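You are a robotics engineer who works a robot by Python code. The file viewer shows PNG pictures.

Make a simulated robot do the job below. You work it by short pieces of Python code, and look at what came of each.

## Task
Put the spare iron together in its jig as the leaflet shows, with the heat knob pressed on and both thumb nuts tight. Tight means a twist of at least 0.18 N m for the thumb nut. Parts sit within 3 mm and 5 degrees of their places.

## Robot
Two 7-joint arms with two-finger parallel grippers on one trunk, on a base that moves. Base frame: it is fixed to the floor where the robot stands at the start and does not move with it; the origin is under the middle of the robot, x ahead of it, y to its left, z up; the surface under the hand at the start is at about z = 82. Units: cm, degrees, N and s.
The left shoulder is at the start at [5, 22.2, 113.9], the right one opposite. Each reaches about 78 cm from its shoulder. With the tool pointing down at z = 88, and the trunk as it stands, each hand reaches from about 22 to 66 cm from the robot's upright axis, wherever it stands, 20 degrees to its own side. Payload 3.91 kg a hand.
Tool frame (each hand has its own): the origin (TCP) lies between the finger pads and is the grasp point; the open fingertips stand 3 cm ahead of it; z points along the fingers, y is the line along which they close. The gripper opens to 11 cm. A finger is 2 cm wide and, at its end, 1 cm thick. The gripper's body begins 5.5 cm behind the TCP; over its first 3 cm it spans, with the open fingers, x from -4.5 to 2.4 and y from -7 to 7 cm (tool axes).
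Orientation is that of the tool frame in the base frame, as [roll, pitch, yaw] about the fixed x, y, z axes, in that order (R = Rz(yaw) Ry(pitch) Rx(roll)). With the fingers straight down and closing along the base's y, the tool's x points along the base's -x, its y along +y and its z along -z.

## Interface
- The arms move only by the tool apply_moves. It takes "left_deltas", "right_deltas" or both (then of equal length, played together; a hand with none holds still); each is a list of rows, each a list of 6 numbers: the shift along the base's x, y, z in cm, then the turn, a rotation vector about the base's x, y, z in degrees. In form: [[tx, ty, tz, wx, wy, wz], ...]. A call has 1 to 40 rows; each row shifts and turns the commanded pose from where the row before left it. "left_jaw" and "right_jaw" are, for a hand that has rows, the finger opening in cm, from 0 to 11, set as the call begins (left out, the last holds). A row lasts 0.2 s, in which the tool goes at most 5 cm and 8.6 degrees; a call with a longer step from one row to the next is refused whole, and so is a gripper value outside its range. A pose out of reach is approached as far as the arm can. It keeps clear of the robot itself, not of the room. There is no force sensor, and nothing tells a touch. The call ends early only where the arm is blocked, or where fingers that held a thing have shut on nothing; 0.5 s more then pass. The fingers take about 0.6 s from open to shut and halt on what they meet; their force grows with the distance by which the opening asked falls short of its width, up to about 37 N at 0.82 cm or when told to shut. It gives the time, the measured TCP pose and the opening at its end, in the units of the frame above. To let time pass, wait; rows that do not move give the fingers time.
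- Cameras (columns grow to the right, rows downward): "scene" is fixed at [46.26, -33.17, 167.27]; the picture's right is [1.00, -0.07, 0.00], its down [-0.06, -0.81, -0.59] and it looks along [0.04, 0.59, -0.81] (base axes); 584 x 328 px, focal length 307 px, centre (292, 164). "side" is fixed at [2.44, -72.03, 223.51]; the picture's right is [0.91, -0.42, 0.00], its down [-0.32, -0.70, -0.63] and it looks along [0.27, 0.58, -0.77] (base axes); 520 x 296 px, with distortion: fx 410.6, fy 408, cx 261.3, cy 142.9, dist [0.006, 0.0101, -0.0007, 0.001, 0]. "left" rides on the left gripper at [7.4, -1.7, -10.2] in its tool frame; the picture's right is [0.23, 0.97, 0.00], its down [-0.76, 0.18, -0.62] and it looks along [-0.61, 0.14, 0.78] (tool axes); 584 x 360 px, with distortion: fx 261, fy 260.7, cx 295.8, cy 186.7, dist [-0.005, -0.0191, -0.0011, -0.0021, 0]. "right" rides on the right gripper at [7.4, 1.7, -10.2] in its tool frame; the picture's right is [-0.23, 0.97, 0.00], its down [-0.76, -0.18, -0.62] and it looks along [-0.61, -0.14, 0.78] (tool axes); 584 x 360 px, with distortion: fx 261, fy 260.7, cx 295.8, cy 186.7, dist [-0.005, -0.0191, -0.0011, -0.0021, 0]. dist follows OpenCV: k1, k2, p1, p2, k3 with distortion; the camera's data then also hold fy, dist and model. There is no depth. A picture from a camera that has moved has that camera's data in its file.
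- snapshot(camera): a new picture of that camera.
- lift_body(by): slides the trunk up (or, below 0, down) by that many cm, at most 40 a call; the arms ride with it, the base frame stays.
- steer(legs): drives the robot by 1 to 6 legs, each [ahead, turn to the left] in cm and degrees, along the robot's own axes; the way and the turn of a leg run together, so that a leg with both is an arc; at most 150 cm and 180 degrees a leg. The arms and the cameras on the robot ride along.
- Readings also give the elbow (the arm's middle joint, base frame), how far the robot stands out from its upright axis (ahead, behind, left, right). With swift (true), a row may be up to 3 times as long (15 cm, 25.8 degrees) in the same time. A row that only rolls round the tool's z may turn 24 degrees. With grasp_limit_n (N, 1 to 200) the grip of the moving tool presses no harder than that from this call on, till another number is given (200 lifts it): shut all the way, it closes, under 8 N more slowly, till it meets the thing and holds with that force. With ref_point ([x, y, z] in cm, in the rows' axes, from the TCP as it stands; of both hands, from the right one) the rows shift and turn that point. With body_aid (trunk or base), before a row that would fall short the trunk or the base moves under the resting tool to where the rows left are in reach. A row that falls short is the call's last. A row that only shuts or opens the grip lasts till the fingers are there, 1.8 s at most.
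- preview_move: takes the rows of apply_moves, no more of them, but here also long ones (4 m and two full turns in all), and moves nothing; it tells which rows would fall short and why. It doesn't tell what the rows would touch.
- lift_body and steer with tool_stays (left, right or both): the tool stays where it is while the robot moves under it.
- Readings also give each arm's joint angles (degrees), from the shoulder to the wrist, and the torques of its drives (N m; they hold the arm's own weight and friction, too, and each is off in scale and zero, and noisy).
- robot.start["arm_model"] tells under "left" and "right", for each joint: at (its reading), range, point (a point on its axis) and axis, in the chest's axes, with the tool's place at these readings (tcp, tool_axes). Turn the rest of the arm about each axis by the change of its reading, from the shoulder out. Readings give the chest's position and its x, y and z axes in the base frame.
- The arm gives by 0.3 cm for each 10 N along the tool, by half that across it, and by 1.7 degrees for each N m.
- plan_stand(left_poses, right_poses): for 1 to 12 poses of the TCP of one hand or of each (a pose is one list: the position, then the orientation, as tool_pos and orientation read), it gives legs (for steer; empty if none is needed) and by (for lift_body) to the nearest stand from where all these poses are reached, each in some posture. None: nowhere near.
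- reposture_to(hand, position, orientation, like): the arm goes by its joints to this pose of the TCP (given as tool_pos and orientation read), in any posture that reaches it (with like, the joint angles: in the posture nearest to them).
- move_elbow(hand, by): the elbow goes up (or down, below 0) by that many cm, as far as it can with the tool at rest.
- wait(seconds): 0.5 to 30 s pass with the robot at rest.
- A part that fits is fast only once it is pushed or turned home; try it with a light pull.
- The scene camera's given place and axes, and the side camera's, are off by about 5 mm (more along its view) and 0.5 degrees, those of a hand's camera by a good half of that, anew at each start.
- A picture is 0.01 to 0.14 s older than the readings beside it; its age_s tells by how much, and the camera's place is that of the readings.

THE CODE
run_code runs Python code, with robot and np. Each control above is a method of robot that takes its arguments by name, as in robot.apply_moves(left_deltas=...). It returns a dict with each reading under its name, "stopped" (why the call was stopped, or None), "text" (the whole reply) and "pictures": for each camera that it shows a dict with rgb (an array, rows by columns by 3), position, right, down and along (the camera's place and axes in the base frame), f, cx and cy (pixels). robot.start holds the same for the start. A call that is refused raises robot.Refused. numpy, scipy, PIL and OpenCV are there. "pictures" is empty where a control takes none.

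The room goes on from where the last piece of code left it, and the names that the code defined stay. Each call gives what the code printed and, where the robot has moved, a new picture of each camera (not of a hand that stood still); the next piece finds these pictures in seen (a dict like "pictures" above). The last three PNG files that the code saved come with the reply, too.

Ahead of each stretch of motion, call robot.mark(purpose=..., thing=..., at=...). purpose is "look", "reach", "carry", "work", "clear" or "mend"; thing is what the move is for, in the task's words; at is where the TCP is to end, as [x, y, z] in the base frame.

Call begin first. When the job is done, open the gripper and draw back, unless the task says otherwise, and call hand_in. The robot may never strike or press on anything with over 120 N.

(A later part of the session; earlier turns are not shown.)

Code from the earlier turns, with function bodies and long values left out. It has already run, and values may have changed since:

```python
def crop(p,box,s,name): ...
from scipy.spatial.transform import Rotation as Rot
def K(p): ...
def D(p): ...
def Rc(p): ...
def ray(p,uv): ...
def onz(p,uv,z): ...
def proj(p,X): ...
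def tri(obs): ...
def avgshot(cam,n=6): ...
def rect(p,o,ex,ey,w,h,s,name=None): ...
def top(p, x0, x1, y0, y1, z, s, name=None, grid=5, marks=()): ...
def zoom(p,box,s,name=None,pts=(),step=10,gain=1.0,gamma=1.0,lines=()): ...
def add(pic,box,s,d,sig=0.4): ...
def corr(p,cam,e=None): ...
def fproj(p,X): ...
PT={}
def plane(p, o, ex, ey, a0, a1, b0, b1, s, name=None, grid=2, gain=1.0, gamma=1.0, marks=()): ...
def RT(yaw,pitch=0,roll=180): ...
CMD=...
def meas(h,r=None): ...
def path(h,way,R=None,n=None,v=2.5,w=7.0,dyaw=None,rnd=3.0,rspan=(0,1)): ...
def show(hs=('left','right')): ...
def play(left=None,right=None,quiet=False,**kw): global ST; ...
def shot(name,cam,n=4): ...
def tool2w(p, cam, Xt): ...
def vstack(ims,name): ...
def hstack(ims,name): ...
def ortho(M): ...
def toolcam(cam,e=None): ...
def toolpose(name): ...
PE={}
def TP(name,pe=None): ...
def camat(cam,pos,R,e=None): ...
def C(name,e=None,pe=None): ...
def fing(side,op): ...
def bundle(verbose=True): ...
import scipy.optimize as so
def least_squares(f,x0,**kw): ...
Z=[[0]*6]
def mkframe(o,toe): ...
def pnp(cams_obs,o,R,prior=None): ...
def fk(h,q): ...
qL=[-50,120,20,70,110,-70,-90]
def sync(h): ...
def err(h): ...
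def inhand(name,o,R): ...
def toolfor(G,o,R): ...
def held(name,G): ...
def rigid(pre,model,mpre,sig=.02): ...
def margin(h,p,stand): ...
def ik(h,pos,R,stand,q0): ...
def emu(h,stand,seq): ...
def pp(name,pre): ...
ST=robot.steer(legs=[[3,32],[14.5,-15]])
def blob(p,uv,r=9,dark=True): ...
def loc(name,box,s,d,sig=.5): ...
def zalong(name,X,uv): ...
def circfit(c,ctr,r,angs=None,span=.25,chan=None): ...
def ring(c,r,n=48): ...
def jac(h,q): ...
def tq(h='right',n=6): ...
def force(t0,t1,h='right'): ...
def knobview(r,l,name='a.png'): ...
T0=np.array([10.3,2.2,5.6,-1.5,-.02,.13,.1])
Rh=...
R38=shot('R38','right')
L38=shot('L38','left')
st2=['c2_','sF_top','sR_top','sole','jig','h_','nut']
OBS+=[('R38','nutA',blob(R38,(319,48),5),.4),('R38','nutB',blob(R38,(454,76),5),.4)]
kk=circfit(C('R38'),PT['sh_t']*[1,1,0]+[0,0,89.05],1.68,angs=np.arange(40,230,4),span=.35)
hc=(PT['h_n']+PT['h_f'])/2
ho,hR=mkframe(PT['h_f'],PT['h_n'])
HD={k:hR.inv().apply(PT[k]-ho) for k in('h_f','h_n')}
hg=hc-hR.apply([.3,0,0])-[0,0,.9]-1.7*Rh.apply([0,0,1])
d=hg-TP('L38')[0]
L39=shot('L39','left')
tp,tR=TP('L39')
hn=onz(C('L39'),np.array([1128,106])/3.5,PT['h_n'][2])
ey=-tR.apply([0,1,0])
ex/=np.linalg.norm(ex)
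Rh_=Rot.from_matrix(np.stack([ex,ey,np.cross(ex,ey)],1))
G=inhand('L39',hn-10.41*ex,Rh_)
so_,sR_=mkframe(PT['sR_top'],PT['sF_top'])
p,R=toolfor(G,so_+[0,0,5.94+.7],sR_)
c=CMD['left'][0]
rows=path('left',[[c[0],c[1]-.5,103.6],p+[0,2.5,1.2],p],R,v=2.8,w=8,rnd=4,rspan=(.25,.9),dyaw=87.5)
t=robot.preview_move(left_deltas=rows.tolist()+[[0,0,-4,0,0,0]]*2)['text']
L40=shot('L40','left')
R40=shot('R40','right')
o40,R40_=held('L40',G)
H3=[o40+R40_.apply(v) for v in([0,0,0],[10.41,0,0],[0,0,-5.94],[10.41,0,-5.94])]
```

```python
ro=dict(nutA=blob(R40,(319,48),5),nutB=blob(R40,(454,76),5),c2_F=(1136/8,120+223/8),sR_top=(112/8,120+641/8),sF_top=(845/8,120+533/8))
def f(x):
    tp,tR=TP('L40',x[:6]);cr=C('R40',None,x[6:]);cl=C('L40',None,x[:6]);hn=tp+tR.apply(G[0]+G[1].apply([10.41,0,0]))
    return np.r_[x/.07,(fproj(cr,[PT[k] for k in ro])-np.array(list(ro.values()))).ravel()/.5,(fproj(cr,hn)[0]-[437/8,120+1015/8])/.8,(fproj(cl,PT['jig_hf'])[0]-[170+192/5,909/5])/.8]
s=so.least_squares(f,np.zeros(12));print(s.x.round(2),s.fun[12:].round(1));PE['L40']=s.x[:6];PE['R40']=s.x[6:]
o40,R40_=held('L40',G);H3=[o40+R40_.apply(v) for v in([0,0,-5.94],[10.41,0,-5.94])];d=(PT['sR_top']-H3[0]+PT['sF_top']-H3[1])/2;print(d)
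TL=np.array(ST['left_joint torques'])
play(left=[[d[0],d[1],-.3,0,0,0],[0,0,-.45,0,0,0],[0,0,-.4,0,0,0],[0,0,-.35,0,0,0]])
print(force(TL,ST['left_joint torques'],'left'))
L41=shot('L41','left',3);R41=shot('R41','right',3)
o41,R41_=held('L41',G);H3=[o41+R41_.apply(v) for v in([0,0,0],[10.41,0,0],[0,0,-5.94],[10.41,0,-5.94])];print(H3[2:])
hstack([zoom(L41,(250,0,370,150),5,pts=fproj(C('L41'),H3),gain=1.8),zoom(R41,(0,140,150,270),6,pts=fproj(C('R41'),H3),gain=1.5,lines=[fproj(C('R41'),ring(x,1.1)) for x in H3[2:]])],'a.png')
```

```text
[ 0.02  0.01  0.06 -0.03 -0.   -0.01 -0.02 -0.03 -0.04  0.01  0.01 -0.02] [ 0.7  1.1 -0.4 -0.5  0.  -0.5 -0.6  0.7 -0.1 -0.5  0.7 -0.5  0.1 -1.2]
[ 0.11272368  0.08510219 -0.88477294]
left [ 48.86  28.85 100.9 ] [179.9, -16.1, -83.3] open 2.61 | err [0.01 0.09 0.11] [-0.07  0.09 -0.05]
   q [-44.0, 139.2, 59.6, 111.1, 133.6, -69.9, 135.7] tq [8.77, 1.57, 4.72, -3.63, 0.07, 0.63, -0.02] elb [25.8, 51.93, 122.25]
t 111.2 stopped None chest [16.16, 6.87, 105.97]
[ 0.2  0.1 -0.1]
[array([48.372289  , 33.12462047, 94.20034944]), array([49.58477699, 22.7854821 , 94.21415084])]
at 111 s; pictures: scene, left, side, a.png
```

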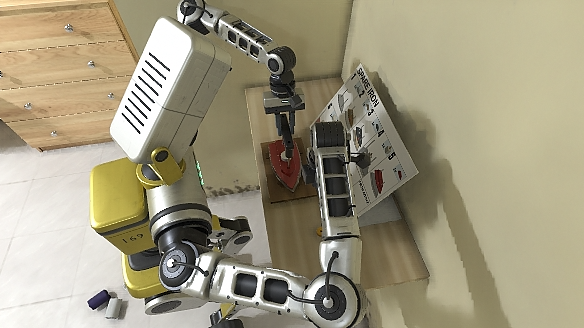

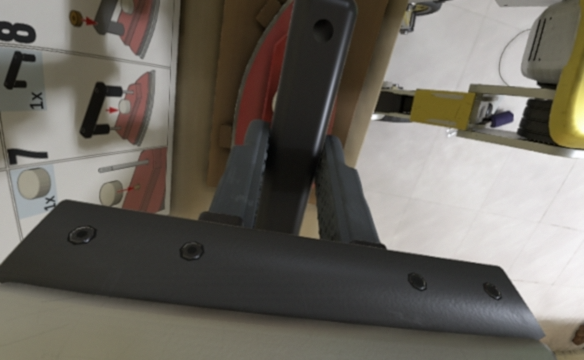

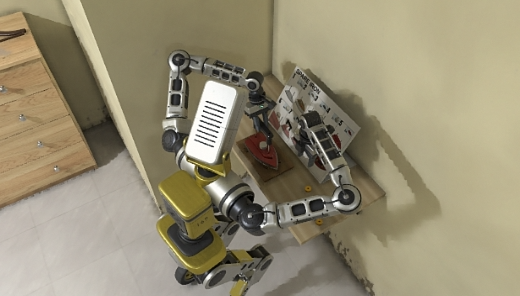

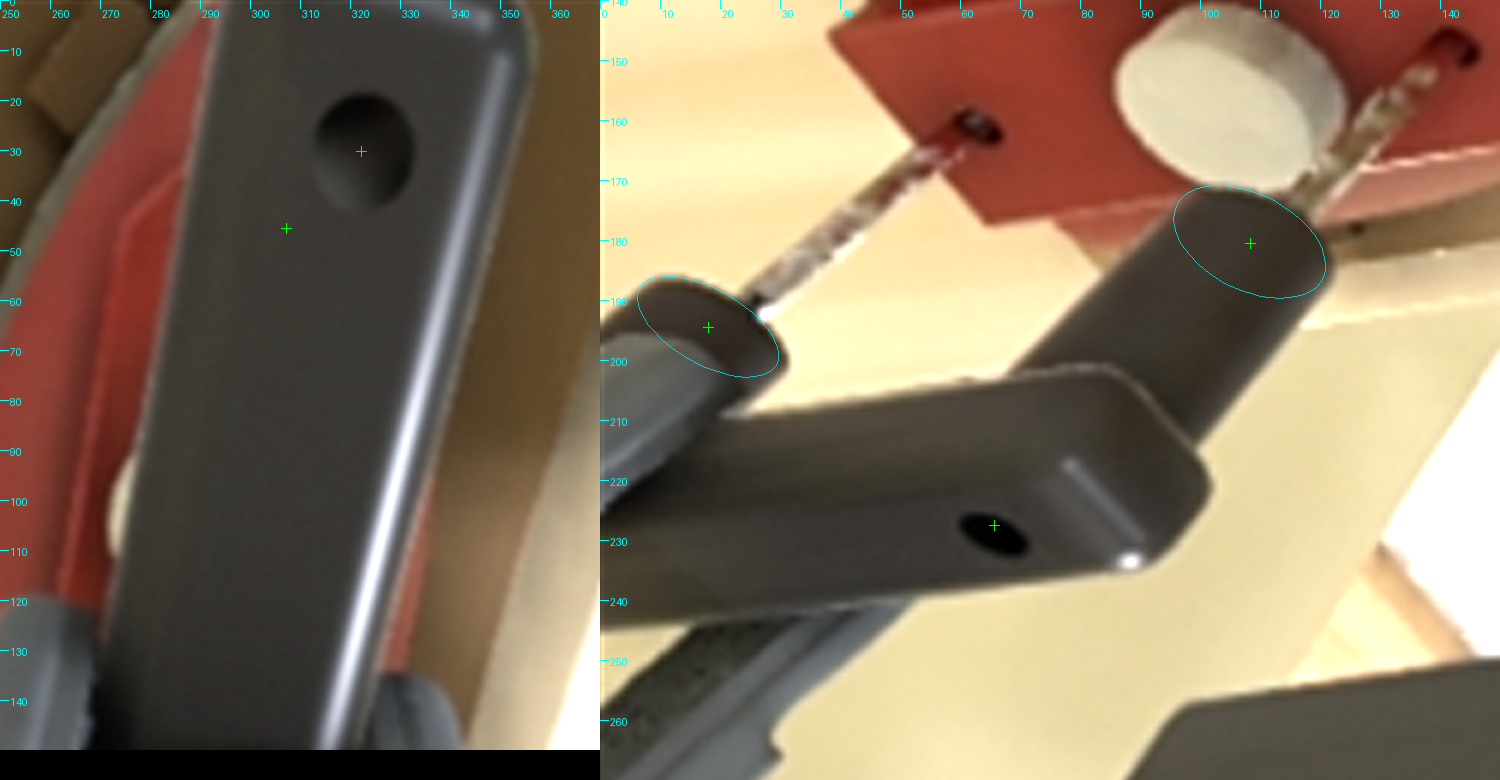

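```python
play(left=path('left',[CMD['left'][0]+[-.02,-.03,-6.55]],v=1.2))
print(force(TL,ST['left_joint torques'],'left'))
L42=shot('L42','left',3);R42=shot('R42','right',3)
o42,R42_=held('L42',G);H3=[o42+R42_.apply(v) for v in([0,0,0],[10.41,0,0],[0,0,-5.94],[10.41,0,-5.94])];print(H3[2:])
hstack([zoom(L42,(250,0,370,150),5,pts=fproj(C('L42'),H3+[PT['sF_top']]),gain=1.8),zoom(R42,(0,110,180,230),5,pts=fproj(C('R42'),H3),gain=1.5,lines=[fproj(C('R42'),ring(x,1.1)) for x in H3[2:]])],'a.png')
```

```text
left [48.74 28.69 94.34] [179.9, -16.1, -83.2] open 2.61 | err [-0.09 -0.04  0.1 ] [-0.07  0.09  0.05]
   q [-49.7, 139.4, 55.1, 115.5, 126.5, -60.8, 137.1] tq [9.12, 1.87, 4.01, -2.95, -0.01, 0.41, 0.01] elb [27.65, 52.32, 120.08]
t 113.4 stopped None chest [16.24, 6.75, 105.95]
[-0.7  0.8 -0.9]
[array([48.2722399 , 32.97813212, 87.70881255]), array([49.4993919 , 22.64071476, 87.70819532])]
at 113 s; pictures: scene, left, side, a.png
```

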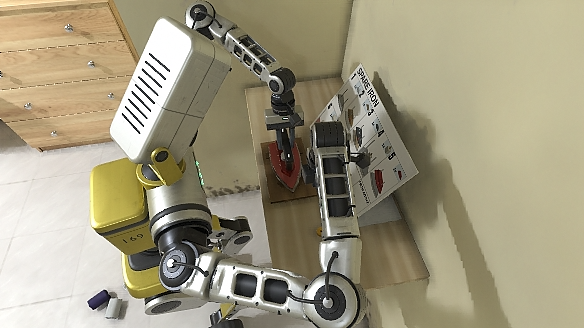

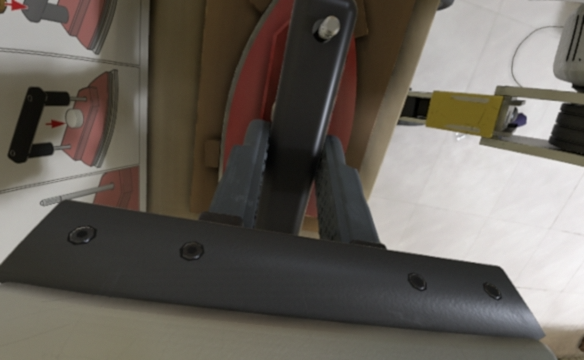

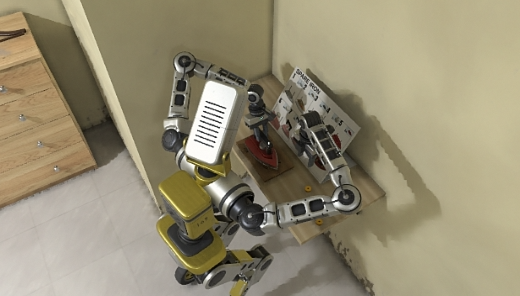

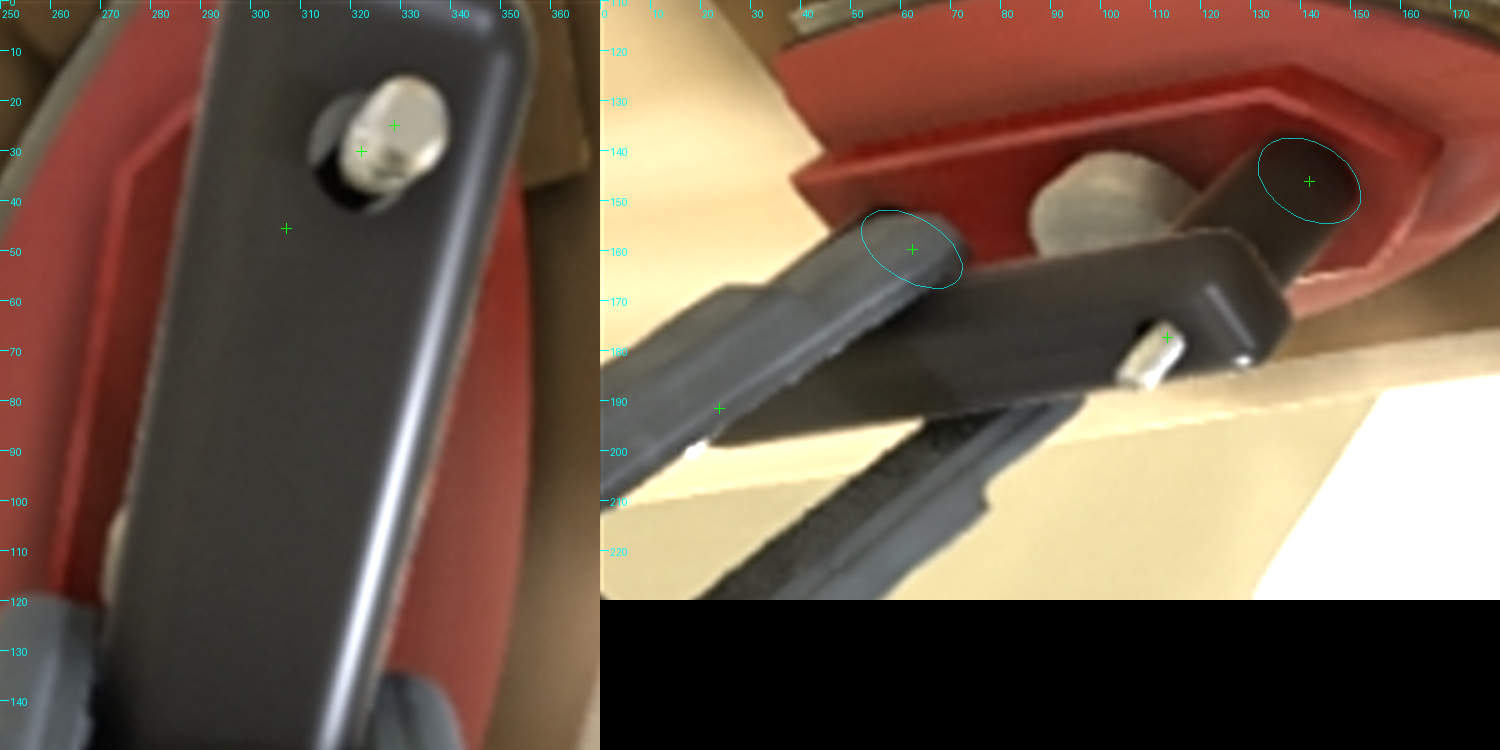

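```python
def poly(c,ctr,angs=None,name=None):
    cc,r,e,P_=circfit(c,ctr,1.38,angs=np.arange(0,360,2) if angs is None else angs,span=.13,chan=[.6,.4,0])
    v=P_-cc[:2];rr=np.linalg.norm(v,axis=1)-r;a=np.arctan2(v[:,1],v[:,0]);ok=np.abs(rr)<.05
    z=(rr[ok]*np.exp(12j*a[ok])).mean(); return cc.round(2),round(r,3),'flat normal',round((np.degrees(np.angle(z))/12+15)%30,1),round(abs(z),4)
print(poly(C('R32'),PT['nutA']),poly(C('R31'),PT['nutA']),poly(C('R20'),PT['nutB']))
hstack([top(C(n),PT[k][0]-2,PT[k][0]+2,PT[k][1]-2,PT[k][1]+2,PT[k][2],120,grid=0) for n,k in(('R32','nutA'),('R20','nutB'))],'a.png')
for pos,yw,pt in[([41,53,104],165,10),([41,53,104],170,5),([42,53,104],160,15),([40,53,103],160,20),([42,53,106],165,5)]:
    print(pos,yw,pt,fproj(camat('left',np.array(pos,float),RT(yw,pt)),[PT['sF_top']+[0,0,1],PT['sR_top']+[0,0,1]]).round().tolist(),ik('left',pos,RT(yw,pt),(16.2,6.8,17,106),qL[:6]+[0])[::3])
```

```text
(array([57.48,  2.38, 83.34]), np.float64(1.281), 'flat normal', np.float64(21.5), np.float64(0.0087)) (array([57.49,  2.38, 83.34]), np.float64(1.277), 'flat normal', np.float64(21.3), np.float64(0.0092)) (array([ 54.1 , -12.57,  83.35]), np.float64(1.275), 'flat normal', np.float64(0.4), np.float64(0.0098))
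[41, 53, 104] 165 10 [[-0.0, 175.0], [84.0, 166.0]] (array([ -8.89670484, 110.22312609,  27.99404001, 108.08663267, 115.9782089 , -90.28062863,  -4.99684927]), array([  9.73847641,  56.92246482, 116.76569095]))
[41, 53, 104] 170 5 [[-31.0, 169.0], [62.0, 165.0]] (array([-10.28336328, 116.13163587,  25.65121148, 106.22942148, 118.79103374, -90.25273368,  -1.15754994]), array([ 10.85512703,  55.94134172, 119.34462192]))
[42, 53, 104] 160 15 [[24.0, 171.0], [98.0, 158.0]] (array([-15.06281044, 105.10810749,  36.96869478, 107.78119678, 113.57043183, -90.22973848,  -9.29270854]), array([  9.87108492,  57.81787183, 114.20069957]))
[40, 53, 103] 160 20 [[40.0, 174.0], [111.0, 166.0]] (array([  6.99225724,  96.67136645,  18.56190399, 113.47056317, 110.48543076, -90.61762383,  -9.12212235]), array([  7.18923876,  58.11409626, 110.29549285]))
[42, 53, 106] 165 5 [[1.0, 169.0], [86.0, 157.0]] (array([-11.35594039, 120.63950094,  26.31011953, 101.85069464, 122.86110681, -90.24934298,  -8.42364485]), array([ 11.81505999,  54.99701977, 121.26932583]))
at 113 s; pictures: a.png
```

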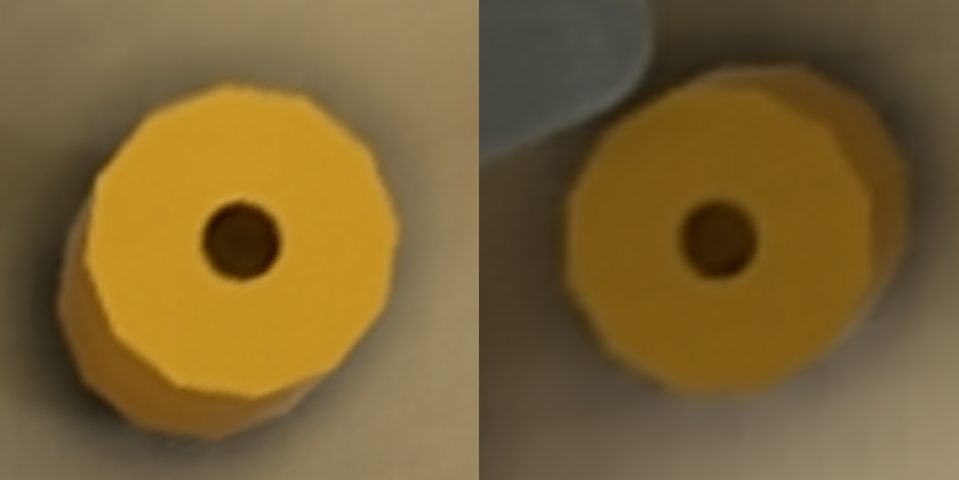

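```python
robot.mark(purpose='clear',thing='handle',at=[42,53,104])
play(left=Z,left_jaw=5.0,quiet=True)
L43=shot('L43','left',3)
robot.mark(purpose='reach',thing='thumb nut',at=[57.5,2.4,85.3])
c=CMD['left'][0]
rl=path('left',[c+[0,1.5,8],[42,53,104]],RT(160,13),n=21,rnd=4,rspan=(.2,1),dyaw=-116.7)
rr=path('right',[PT['nutA']+[0,0,4.6]],RT(21.4),n=12);rr=np.r_[np.zeros((9,6)),rr]
print(np.linalg.norm(rl[:,3:],axis=1).max())
t=robot.preview_move(left_deltas=rl.tolist(),right_deltas=rr.tolist())['text'];print(t)
if t.startswith('every'): play(left=rl,right=rr,right_jaw=4.5)
L44=shot('L44','left');R44=shot('R44','right')
zoom(L44,(0,50,240,230),6,'a.png',pts=pp('L44',['sF_top','sR_top','sole','jig']),gain=1.5)
zoom(R44,(200,50,400,220),5,'b.png',pts=pp('R44',['nut']))
```

```text
8.352065671052827
every row is in reach
left [ 42.    52.92 104.13] [179.9, 12.9, 160.2] open 5.07 | err [ 0.   -0.08  0.13] [0.13 0.06 0.22]
   q [-38.6, 102.0, 65.0, 107.2, 108.9, -98.3, -6.0] tq [5.96, 6.95, 4.7, -2.44, -0.02, 0.5, -0.04] elb [11.64, 58.61, 111.68]
right [57.47  2.36 87.72] [179.8, 0.3, 21.2] open 4.44 | err [-0.02 -0.03 -0.22] [-0.3   0.21 -0.2 ]
   q [94.0, 47.0, -93.1, 117.5, 92.6, -88.8, -114.0] tq [8.81, 0.61, 5.11, -0.19, -0.04, 0.17, 0.09] elb [54.02, -26.32, 107.36]
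t 118.7 stopped None chest [16.2, 6.95, 105.93]
at 119 s; pictures: scene, right, left, side, a.png, b.png
```

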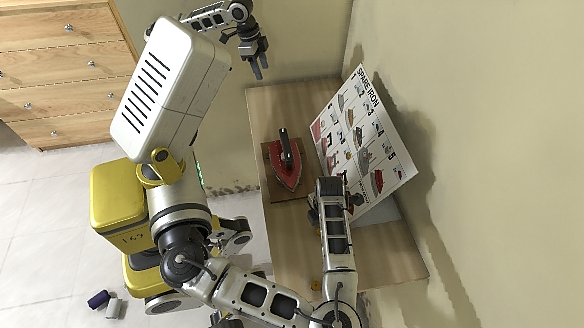

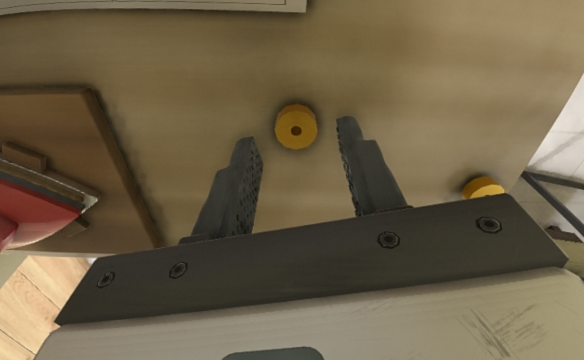

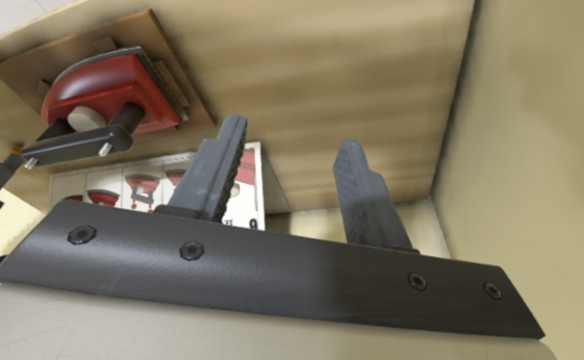

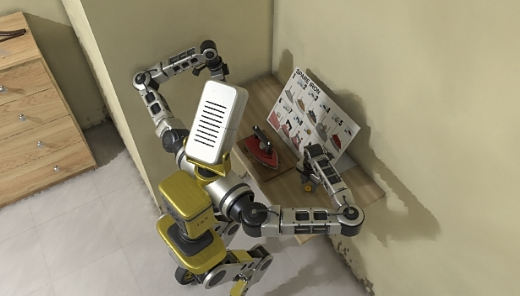

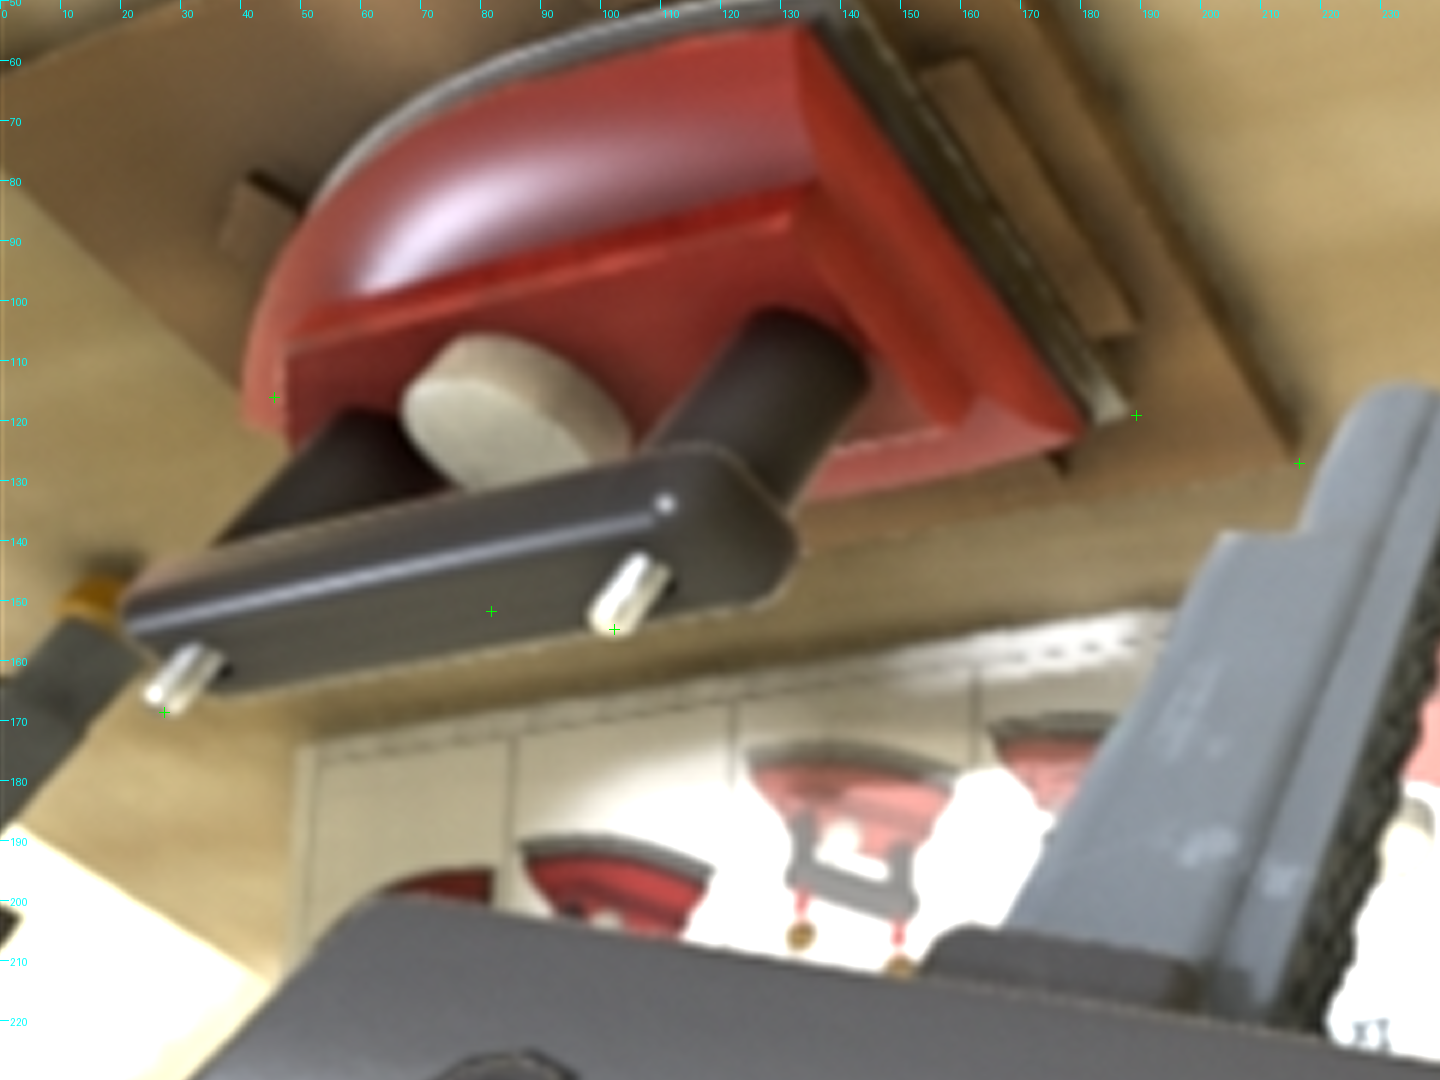

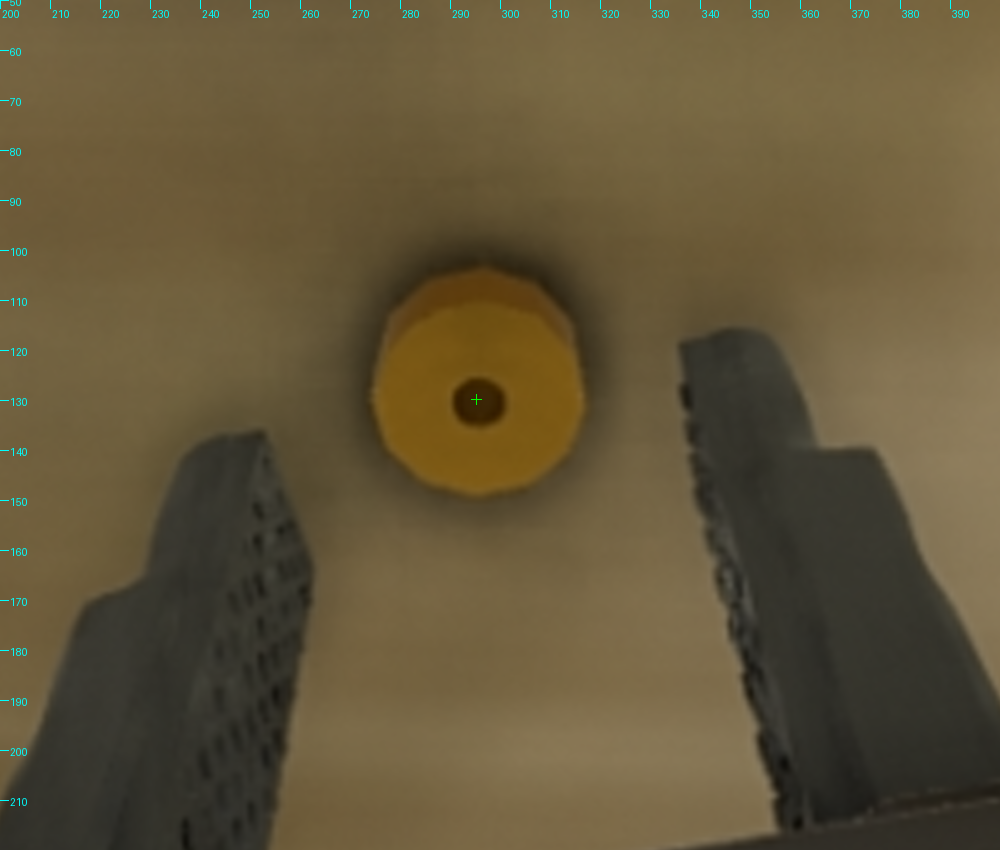

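```python
loc('R44',(200,50),5,dict(nutA=(479,402)))
dirc=(C('R44')['position']-PT['nutA'])*[1,1,0];dirc/=np.linalg.norm(dirc)
print('nut height',zalong('R44',PT['nutA']+1.29*dirc,np.array([484,266])/5+[200,50]))
CMD['right'][0]=TP('R44')[0]
play(right=path('right',[PT['nutA']+[0,0,1.95]],v=1.2))
if np.abs(err('right')).max()<.35: play(right=Z,right_jaw=0,grasp_limit_n=200)
R45=shot('R45','right')
zoom(R45,(240,100,360,200),10,'a.png',pts=pp('R45',['nut']),gain=1.4)
```

```text
R44 pose fix [ 0.02  0.03 -0.01  0.   -0.   -0.  ] res [-0.1 -0.1]
nut height (array([-1.03]), array([-1.3,  0. ]))
right [57.45  2.42 85.37] [179.8, 0.3, 21.2] open 4.44 | err [-0.04  0.03  0.08] [-0.3   0.21 -0.2 ]
   q [91.1, 46.7, -94.6, 117.3, 89.1, -86.4, -113.9] tq [9.22, -0.16, 5.21, 0.1, -0.12, 0.16, 0.04] elb [54.19, -26.12, 106.41]
t 119.8 stopped None chest [16.19, 6.95, 105.93]
right [57.44  2.42 85.36] [-179.9, 0.0, 21.2] open 2.4 | err [-0.05  0.03  0.07] [ 0.09  0.04 -0.2 ]
   q [91.0, 46.9, -94.6, 117.6, 88.8, -86.2, -113.7] tq [9.9, -0.03, 4.87, 0.43, -0.05, 0.13, 0.04] elb [54.05, -26.32, 106.24]
t 120.6 stopped None chest [16.19, 6.95, 105.93]
at 121 s; pictures: scene, right, side, a.png
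```

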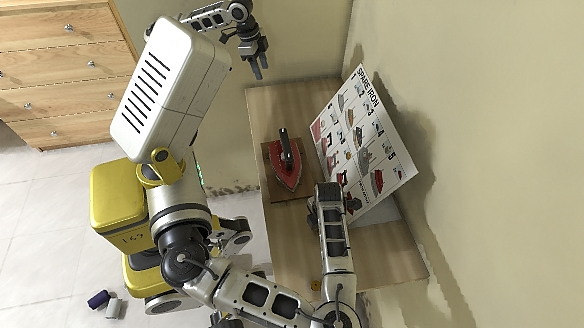

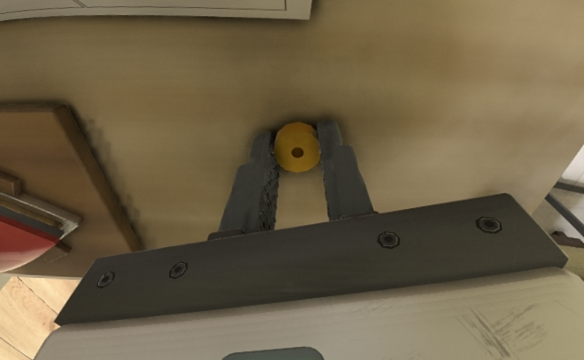

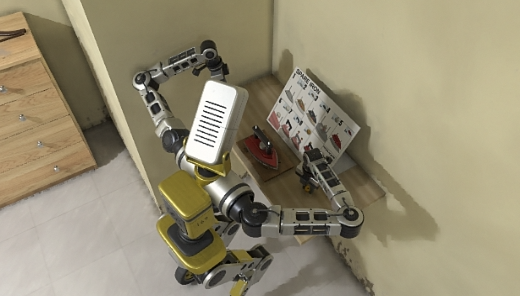

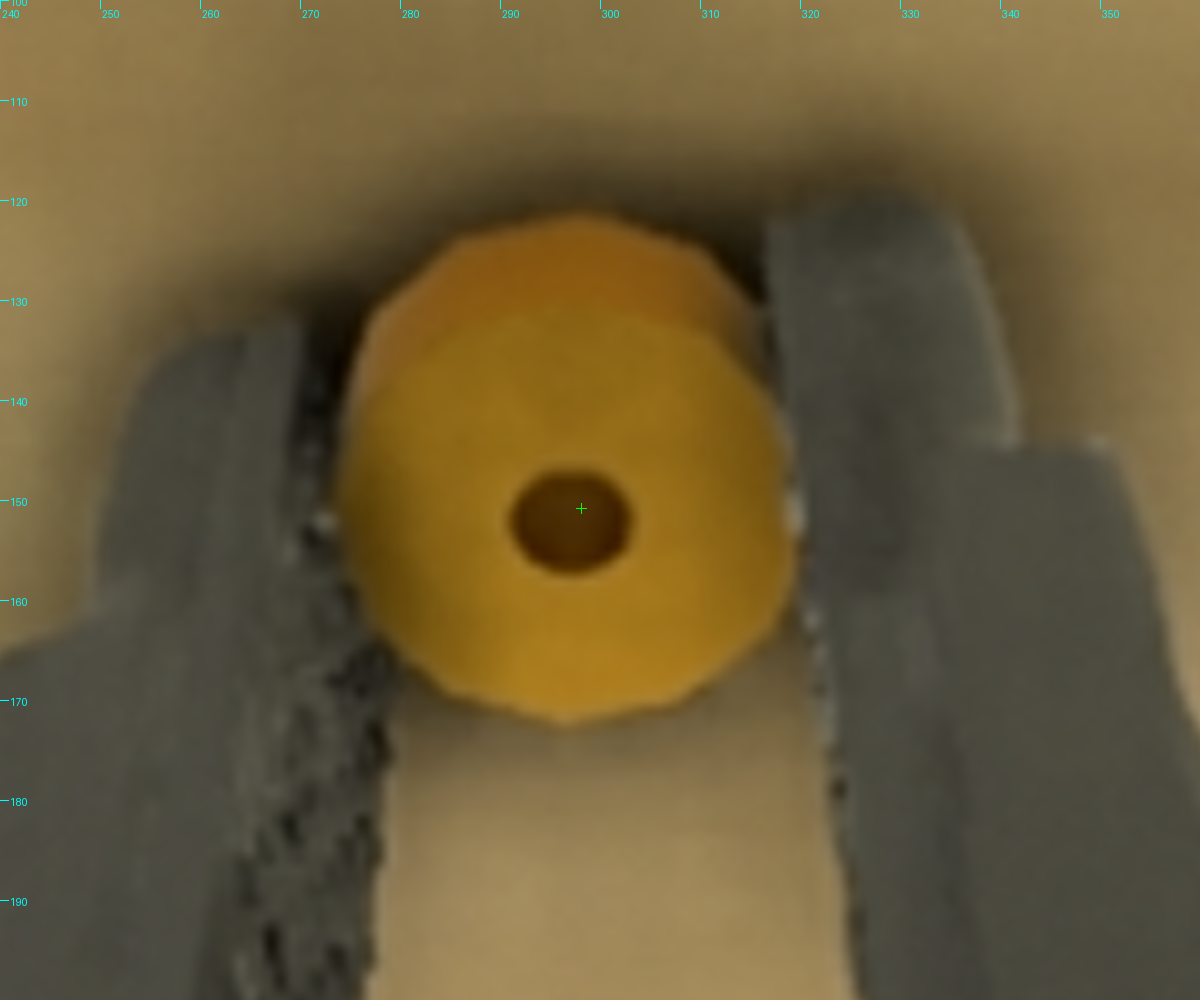

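```python
tp,tR=TP('R45');NG=tR.inv().apply(onz(C('R45'),(297.1,152.1),PT['nutA'][2])-tp);print(NG)
print('height',zalong('R45',tp+tR.apply(NG)+1.29*dirc,np.array([581,211])/10+[240,100]))
R=RT(78);p=PT['sF_top']+[0,0,1.15+2.6]-R.apply(NG)
robot.mark(purpose='carry',thing='thumb nut',at=(p-[0,0,2.8]).round(1).tolist())
c=CMD['right'][0]
rows=path('right',[c+[-1.5,1,13],p+[.8,-3,.3],p],R,v=3.2,w=8,rnd=6,rspan=(.2,.95))
t=robot.preview_move(right_deltas=rows.tolist()+[[0,0,-3,0,0,0]]+[[0,0,-.1,0,0,-60]]*5)['text'];print(len(rows),t)
if t.startswith('every'): play(right=rows)
R46=shot('R46','right');L46=shot('L46','left')
tp,tR=TP('R46');n3=tp+tR.apply(NG);print(PT['sF_top']-n3)
hstack([zoom(R46,(245,70,350,190),8,pts=pp('R46',['sF_top']),gain=1.4,lines=[fproj(C('R46'),ring(n3,.33))]),zoom(L46,(0,130,70,230),9,gain=1.5,lines=[fproj(C('L46'),ring(n3-[0,0,z],1.28)) for z in(0,1.15)])],'a.png')
```

```text
[-0.04282672 -0.02674859  1.99218599]
height (array([-1.08]), array([-1.2,  0. ]))
14 every row is in reach
right [ 49.45  22.79 100.72] [-179.8, -0.4, 77.9] open 2.32 | err [-0.06  0.11  0.04] [ 0.43  0.11 -0.1 ]
   q [106.2, 4.7, -81.7, 90.2, 106.5, -98.9, -153.0] tq [10.23, 1.55, 5.61, -1.62, -0.11, 0.15, 0.14] elb [54.62, -5.12, 114.56]
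t 123.9 stopped None chest [16.19, 6.95, 105.88]
[ 0.02865545 -0.06929262 -3.82010862]
at 124 s; pictures: scene, right, side, a.png
```

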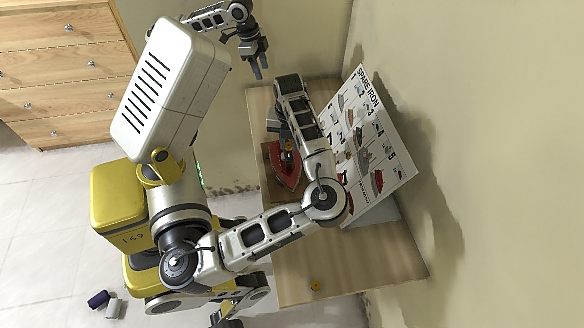

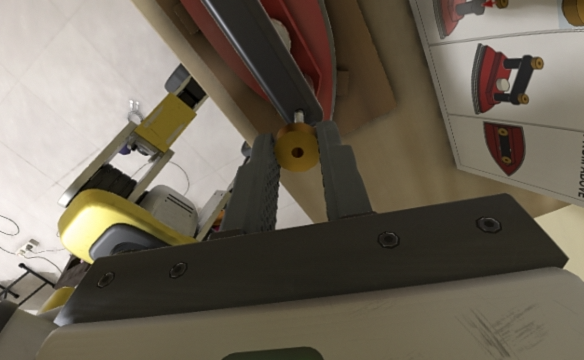

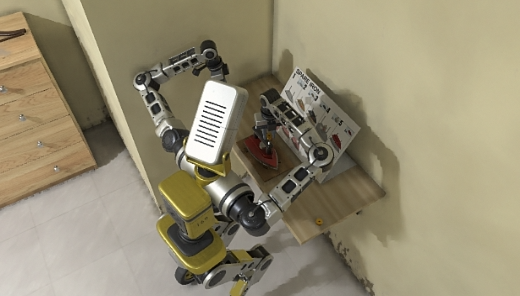

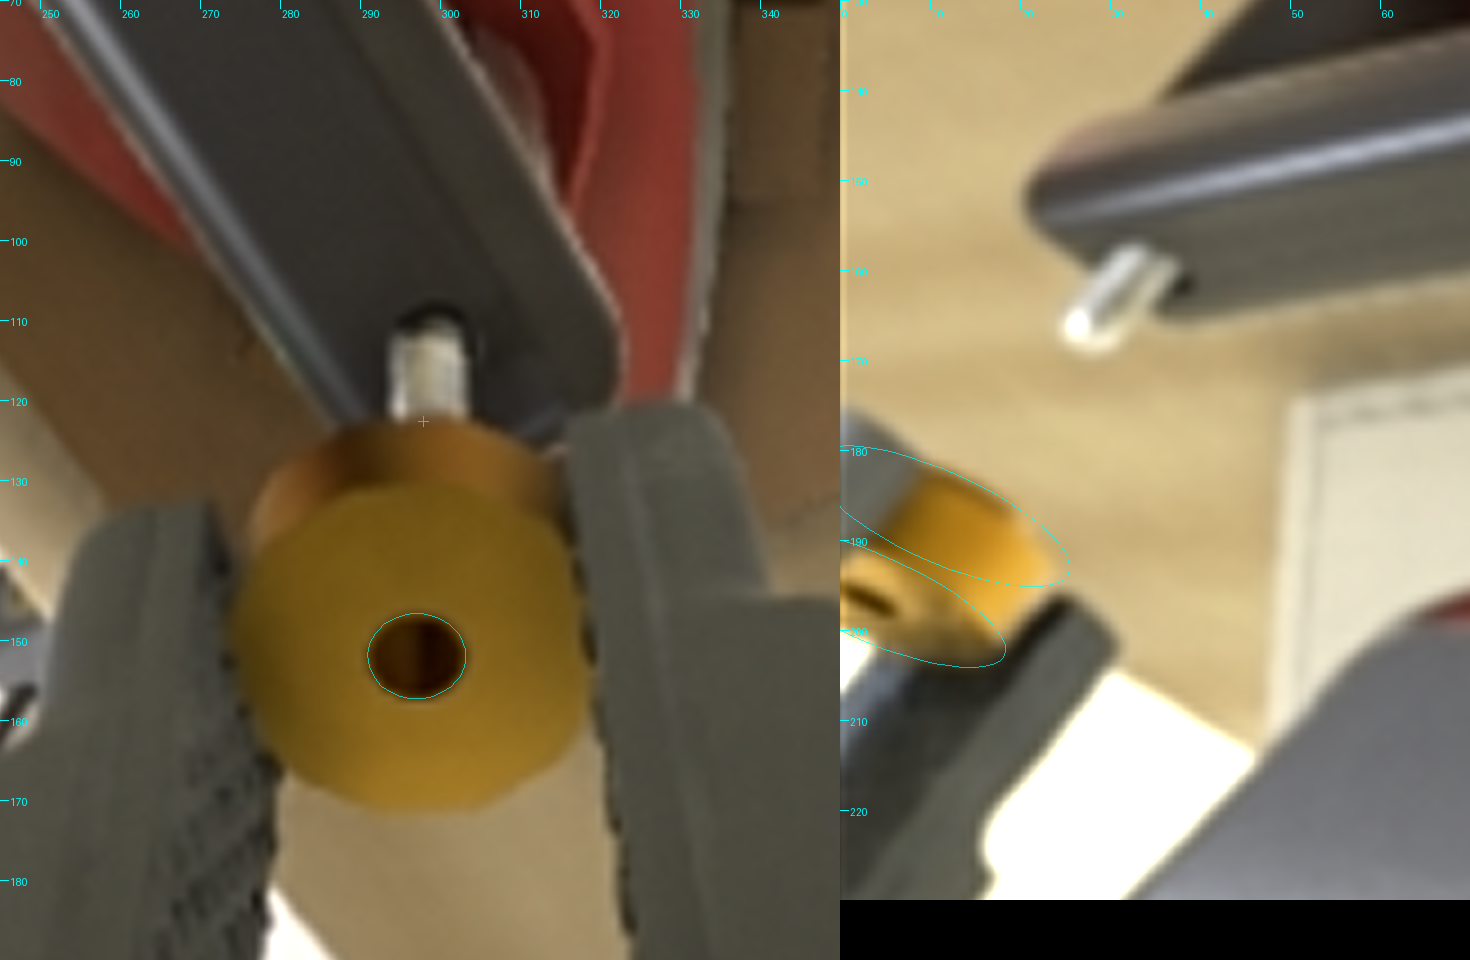

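```python
ims=[]
for k in('jig_tf','lf_r'):
    u=fproj(C('R46'),PT[k])[0];b=(int(u[0])-20,int(u[1])-20,int(u[0])+20,int(u[1])+20);print(k,u,b);ims.append(zoom(R46,b,12,pts=[u],gain=1.7))
ims.append(zoom(L43,(305,8,345,48),12,gain=1.7))
hstack(ims,'a.png')
```

```text
jig_tf [396.88785843 106.71385903] (376, 86, 416, 126)
lf_r [456.69150327 168.66632905] (436, 148, 476, 188)
at 124 s; pictures: a.png
```

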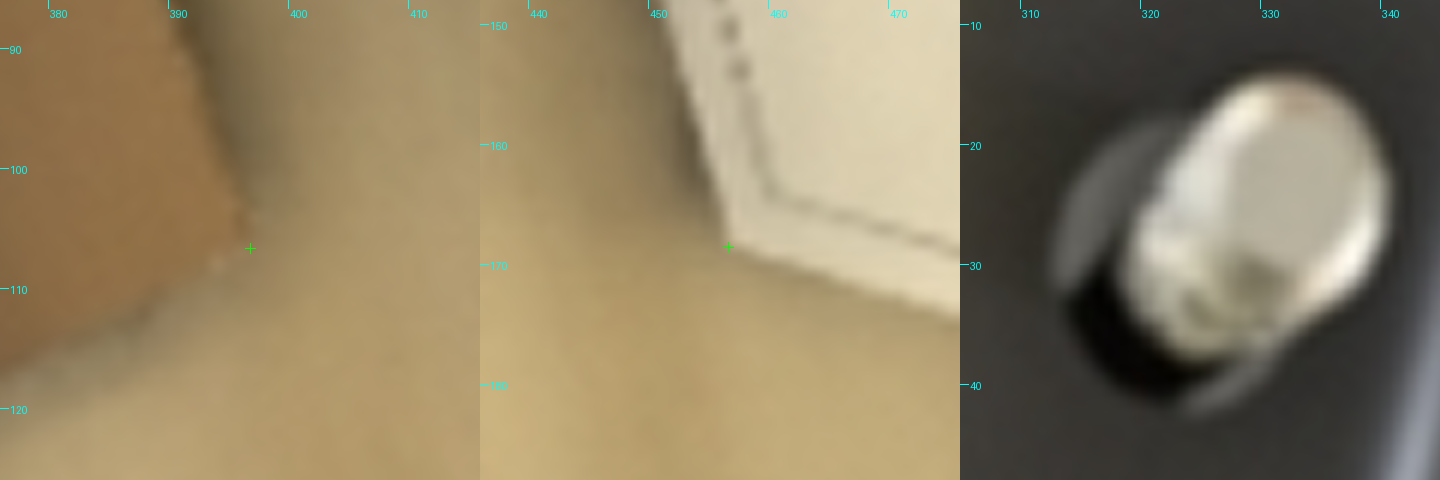

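```python
T0=np.array(ST['right_joint torques'])
play(right=[[.07,-.07,-.7,-.4,-.1,0],[0,0,-1.0,0,0,0],[0,0,-.7,0,0,0],[0,0,-.4,0,0,0],[0,0,-.35,0,0,0]])
print(force(T0,ST['right_joint torques']))
def nutview(tag,stud,lbox,name='a.png'):
    r=shot('R'+tag,'right',3);l=shot('L'+tag,'left',3)
    tp,tR=TP('R'+tag);n3=tp+tR.apply(NG);print('nut top - stud top',(n3-PT[stud]).round(2))
    hstack([zoom(r,(245,80,350,195),7,pts=pp('R'+tag,[stud]),gain=1.4,lines=[fproj(C('R'+tag),ring(n3,.33))]),zoom(l,lbox,10,gain=1.6)],name)
FB=(0,130,70,210)
nutview('47','sF_top',FB)
```

```text
right [49.4  22.69 97.58] [179.7, 0.3, 77.9] open 2.32 | err [-0.18  0.08  0.05] [ 0.04 -0.13 -0.1 ]
   q [103.2, 5.0, -84.0, 92.6, 103.3, -96.7, -152.0] tq [9.82, 2.14, 5.85, -1.31, -0.11, 0.19, 0.04] elb [55.62, -4.95, 112.64]
t 125.3 stopped None chest [16.19, 6.95, 105.88]
[-0.   0.1 -0. ]
nut top - stud top [-0.08 -0.02  0.69]
at 125 s; pictures: scene, right, side, a.png
```

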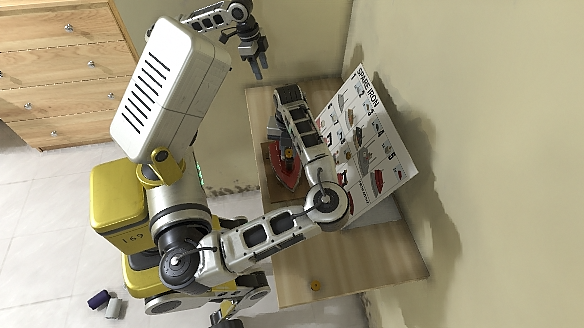

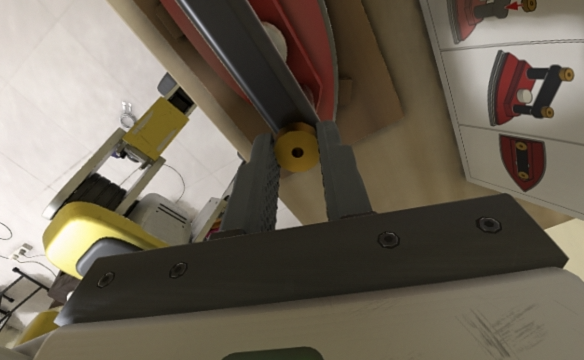

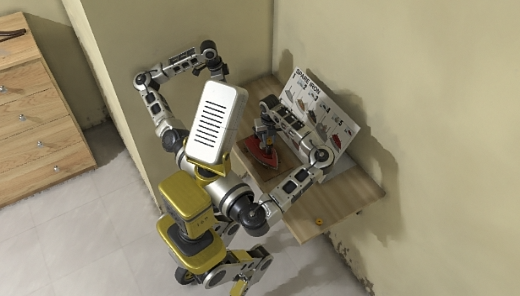

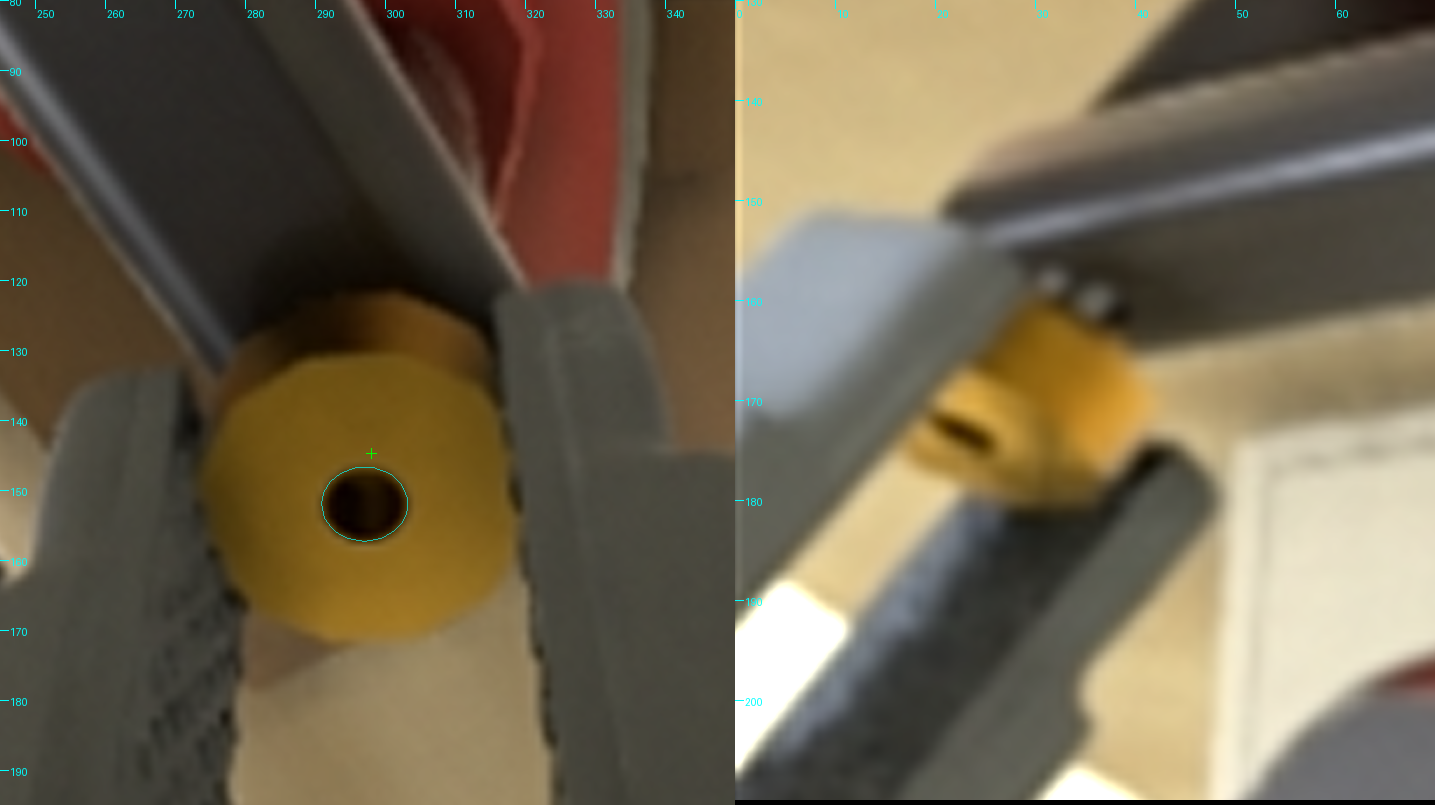

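```python
robot.mark(purpose='work',thing='thumb nut',at=[49.5,22.6,96.8])
def stat(lbl=''):
    p,R=meas('right');lag=np.degrees((R*CMD['right'][1].inv()).as_rotvec())
    F=force(T0,ST['right_joint torques'])
    print(lbl,'pos',p,'err',err('right').round(2),'yaw',ST['right_orientation'][2],'lag',lag.round(1),'j7',ST['right_joint angles'][6],'t7',ST['right_joint torques'][6],'F',F,'open',ST['right_opening'],ST['stopped'] or '')
    return lag[2],ST['right_joint torques'][6],F
def turn(deg,dz=0,step=20,**kw):
    n=int(np.ceil(abs(deg)/step)); return play(right=[[0,0,dz/n,0,0,-deg/n]]*n,quiet=True,**kw)
play(right=[[.03,0,-.2,0,0,0],[0,0,-.15,0,0,0]],quiet=True);_,_,F=stat('push')
nutview('48','sF_top',FB)
```

```text
push pos [49.46 22.72 97.38] err [-0.15  0.11  0.2 ] yaw 77.9 lag [ 0.  -0.1 -0.1] j7 -152.0 t7 0.09 F [ 0.1  3.6 -2.5] open 2.32 
nut top - stud top [-0.   -0.03  0.42]
at 126 s; pictures: scene, side, a.png
```

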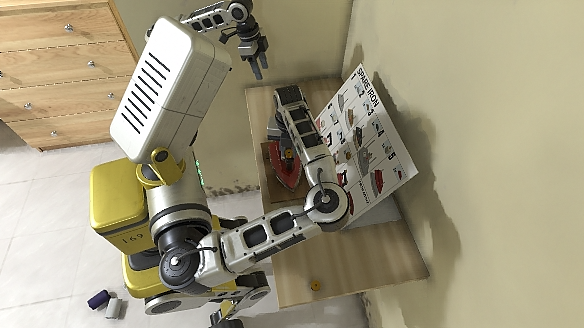

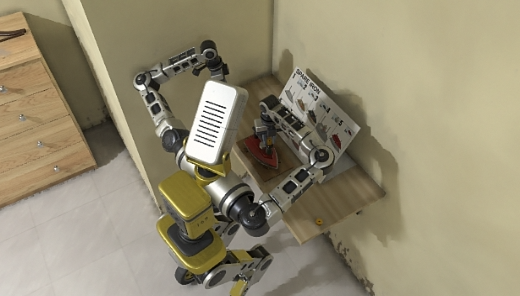

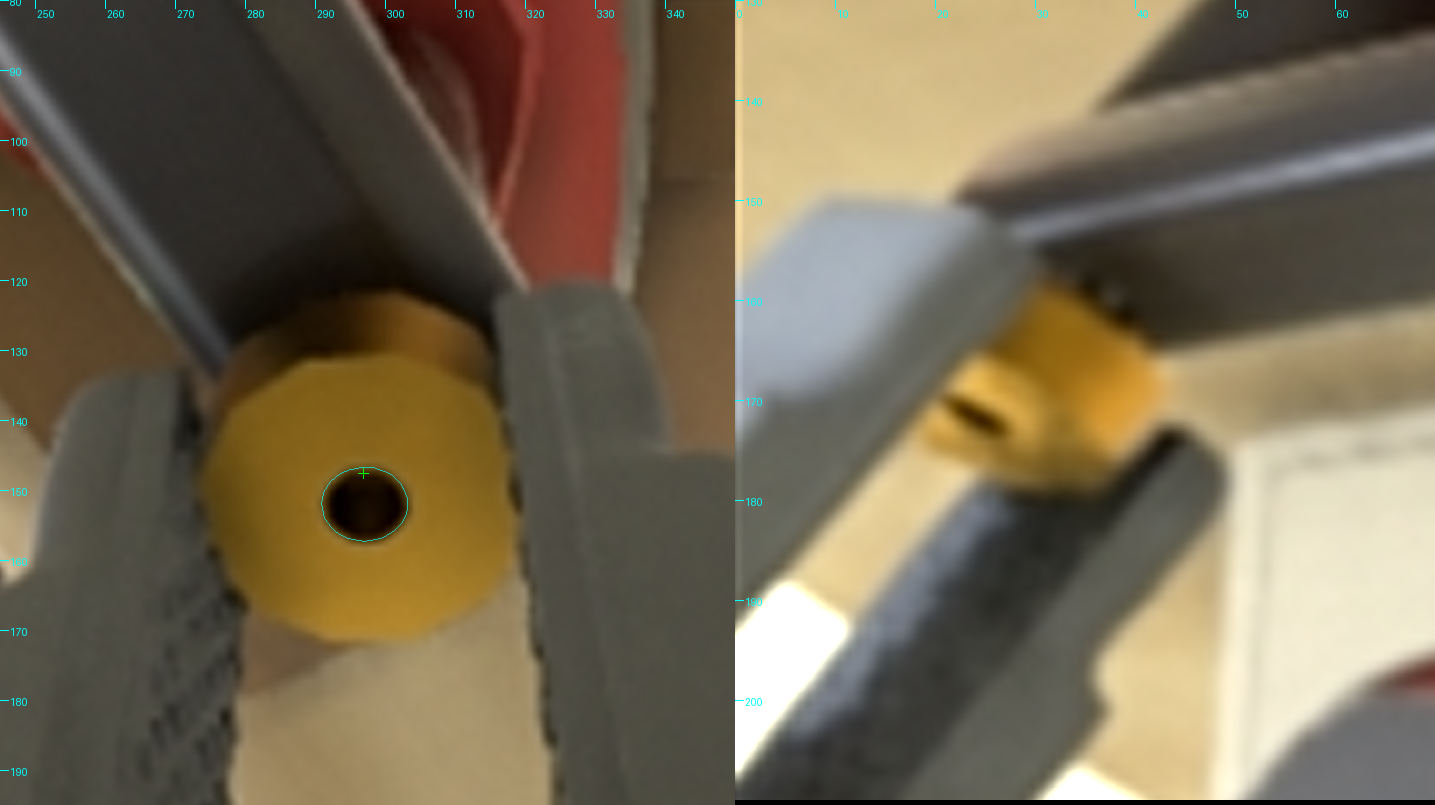

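```python
for i in range(2):
    turn(150,-.14); lag,t7,F=stat('turn')
    if t7>.28 or lag>1.2: break
nutview('49','sF_top',FB)
```

```text
turn pos [49.48 22.7  97.34] err [-0.13  0.09  0.3 ] yaw -72.6 lag [-0.2 -0.  -0.6] j7 -5.4 t7 0.19 F [-0.5 -0.4 -4. ] open 2.32 
turn pos [49.54 22.66 97.28] err [-0.07  0.05  0.38] yaw 137.5 lag [-0.   0.1 -0.5] j7 132.0 t7 0.14 F [ 2.1  0.8 -5.2] open 2.31 
nut top - stud top [ 0.07 -0.07  0.32]
at 130 s; pictures: scene, right, side, a.png
```

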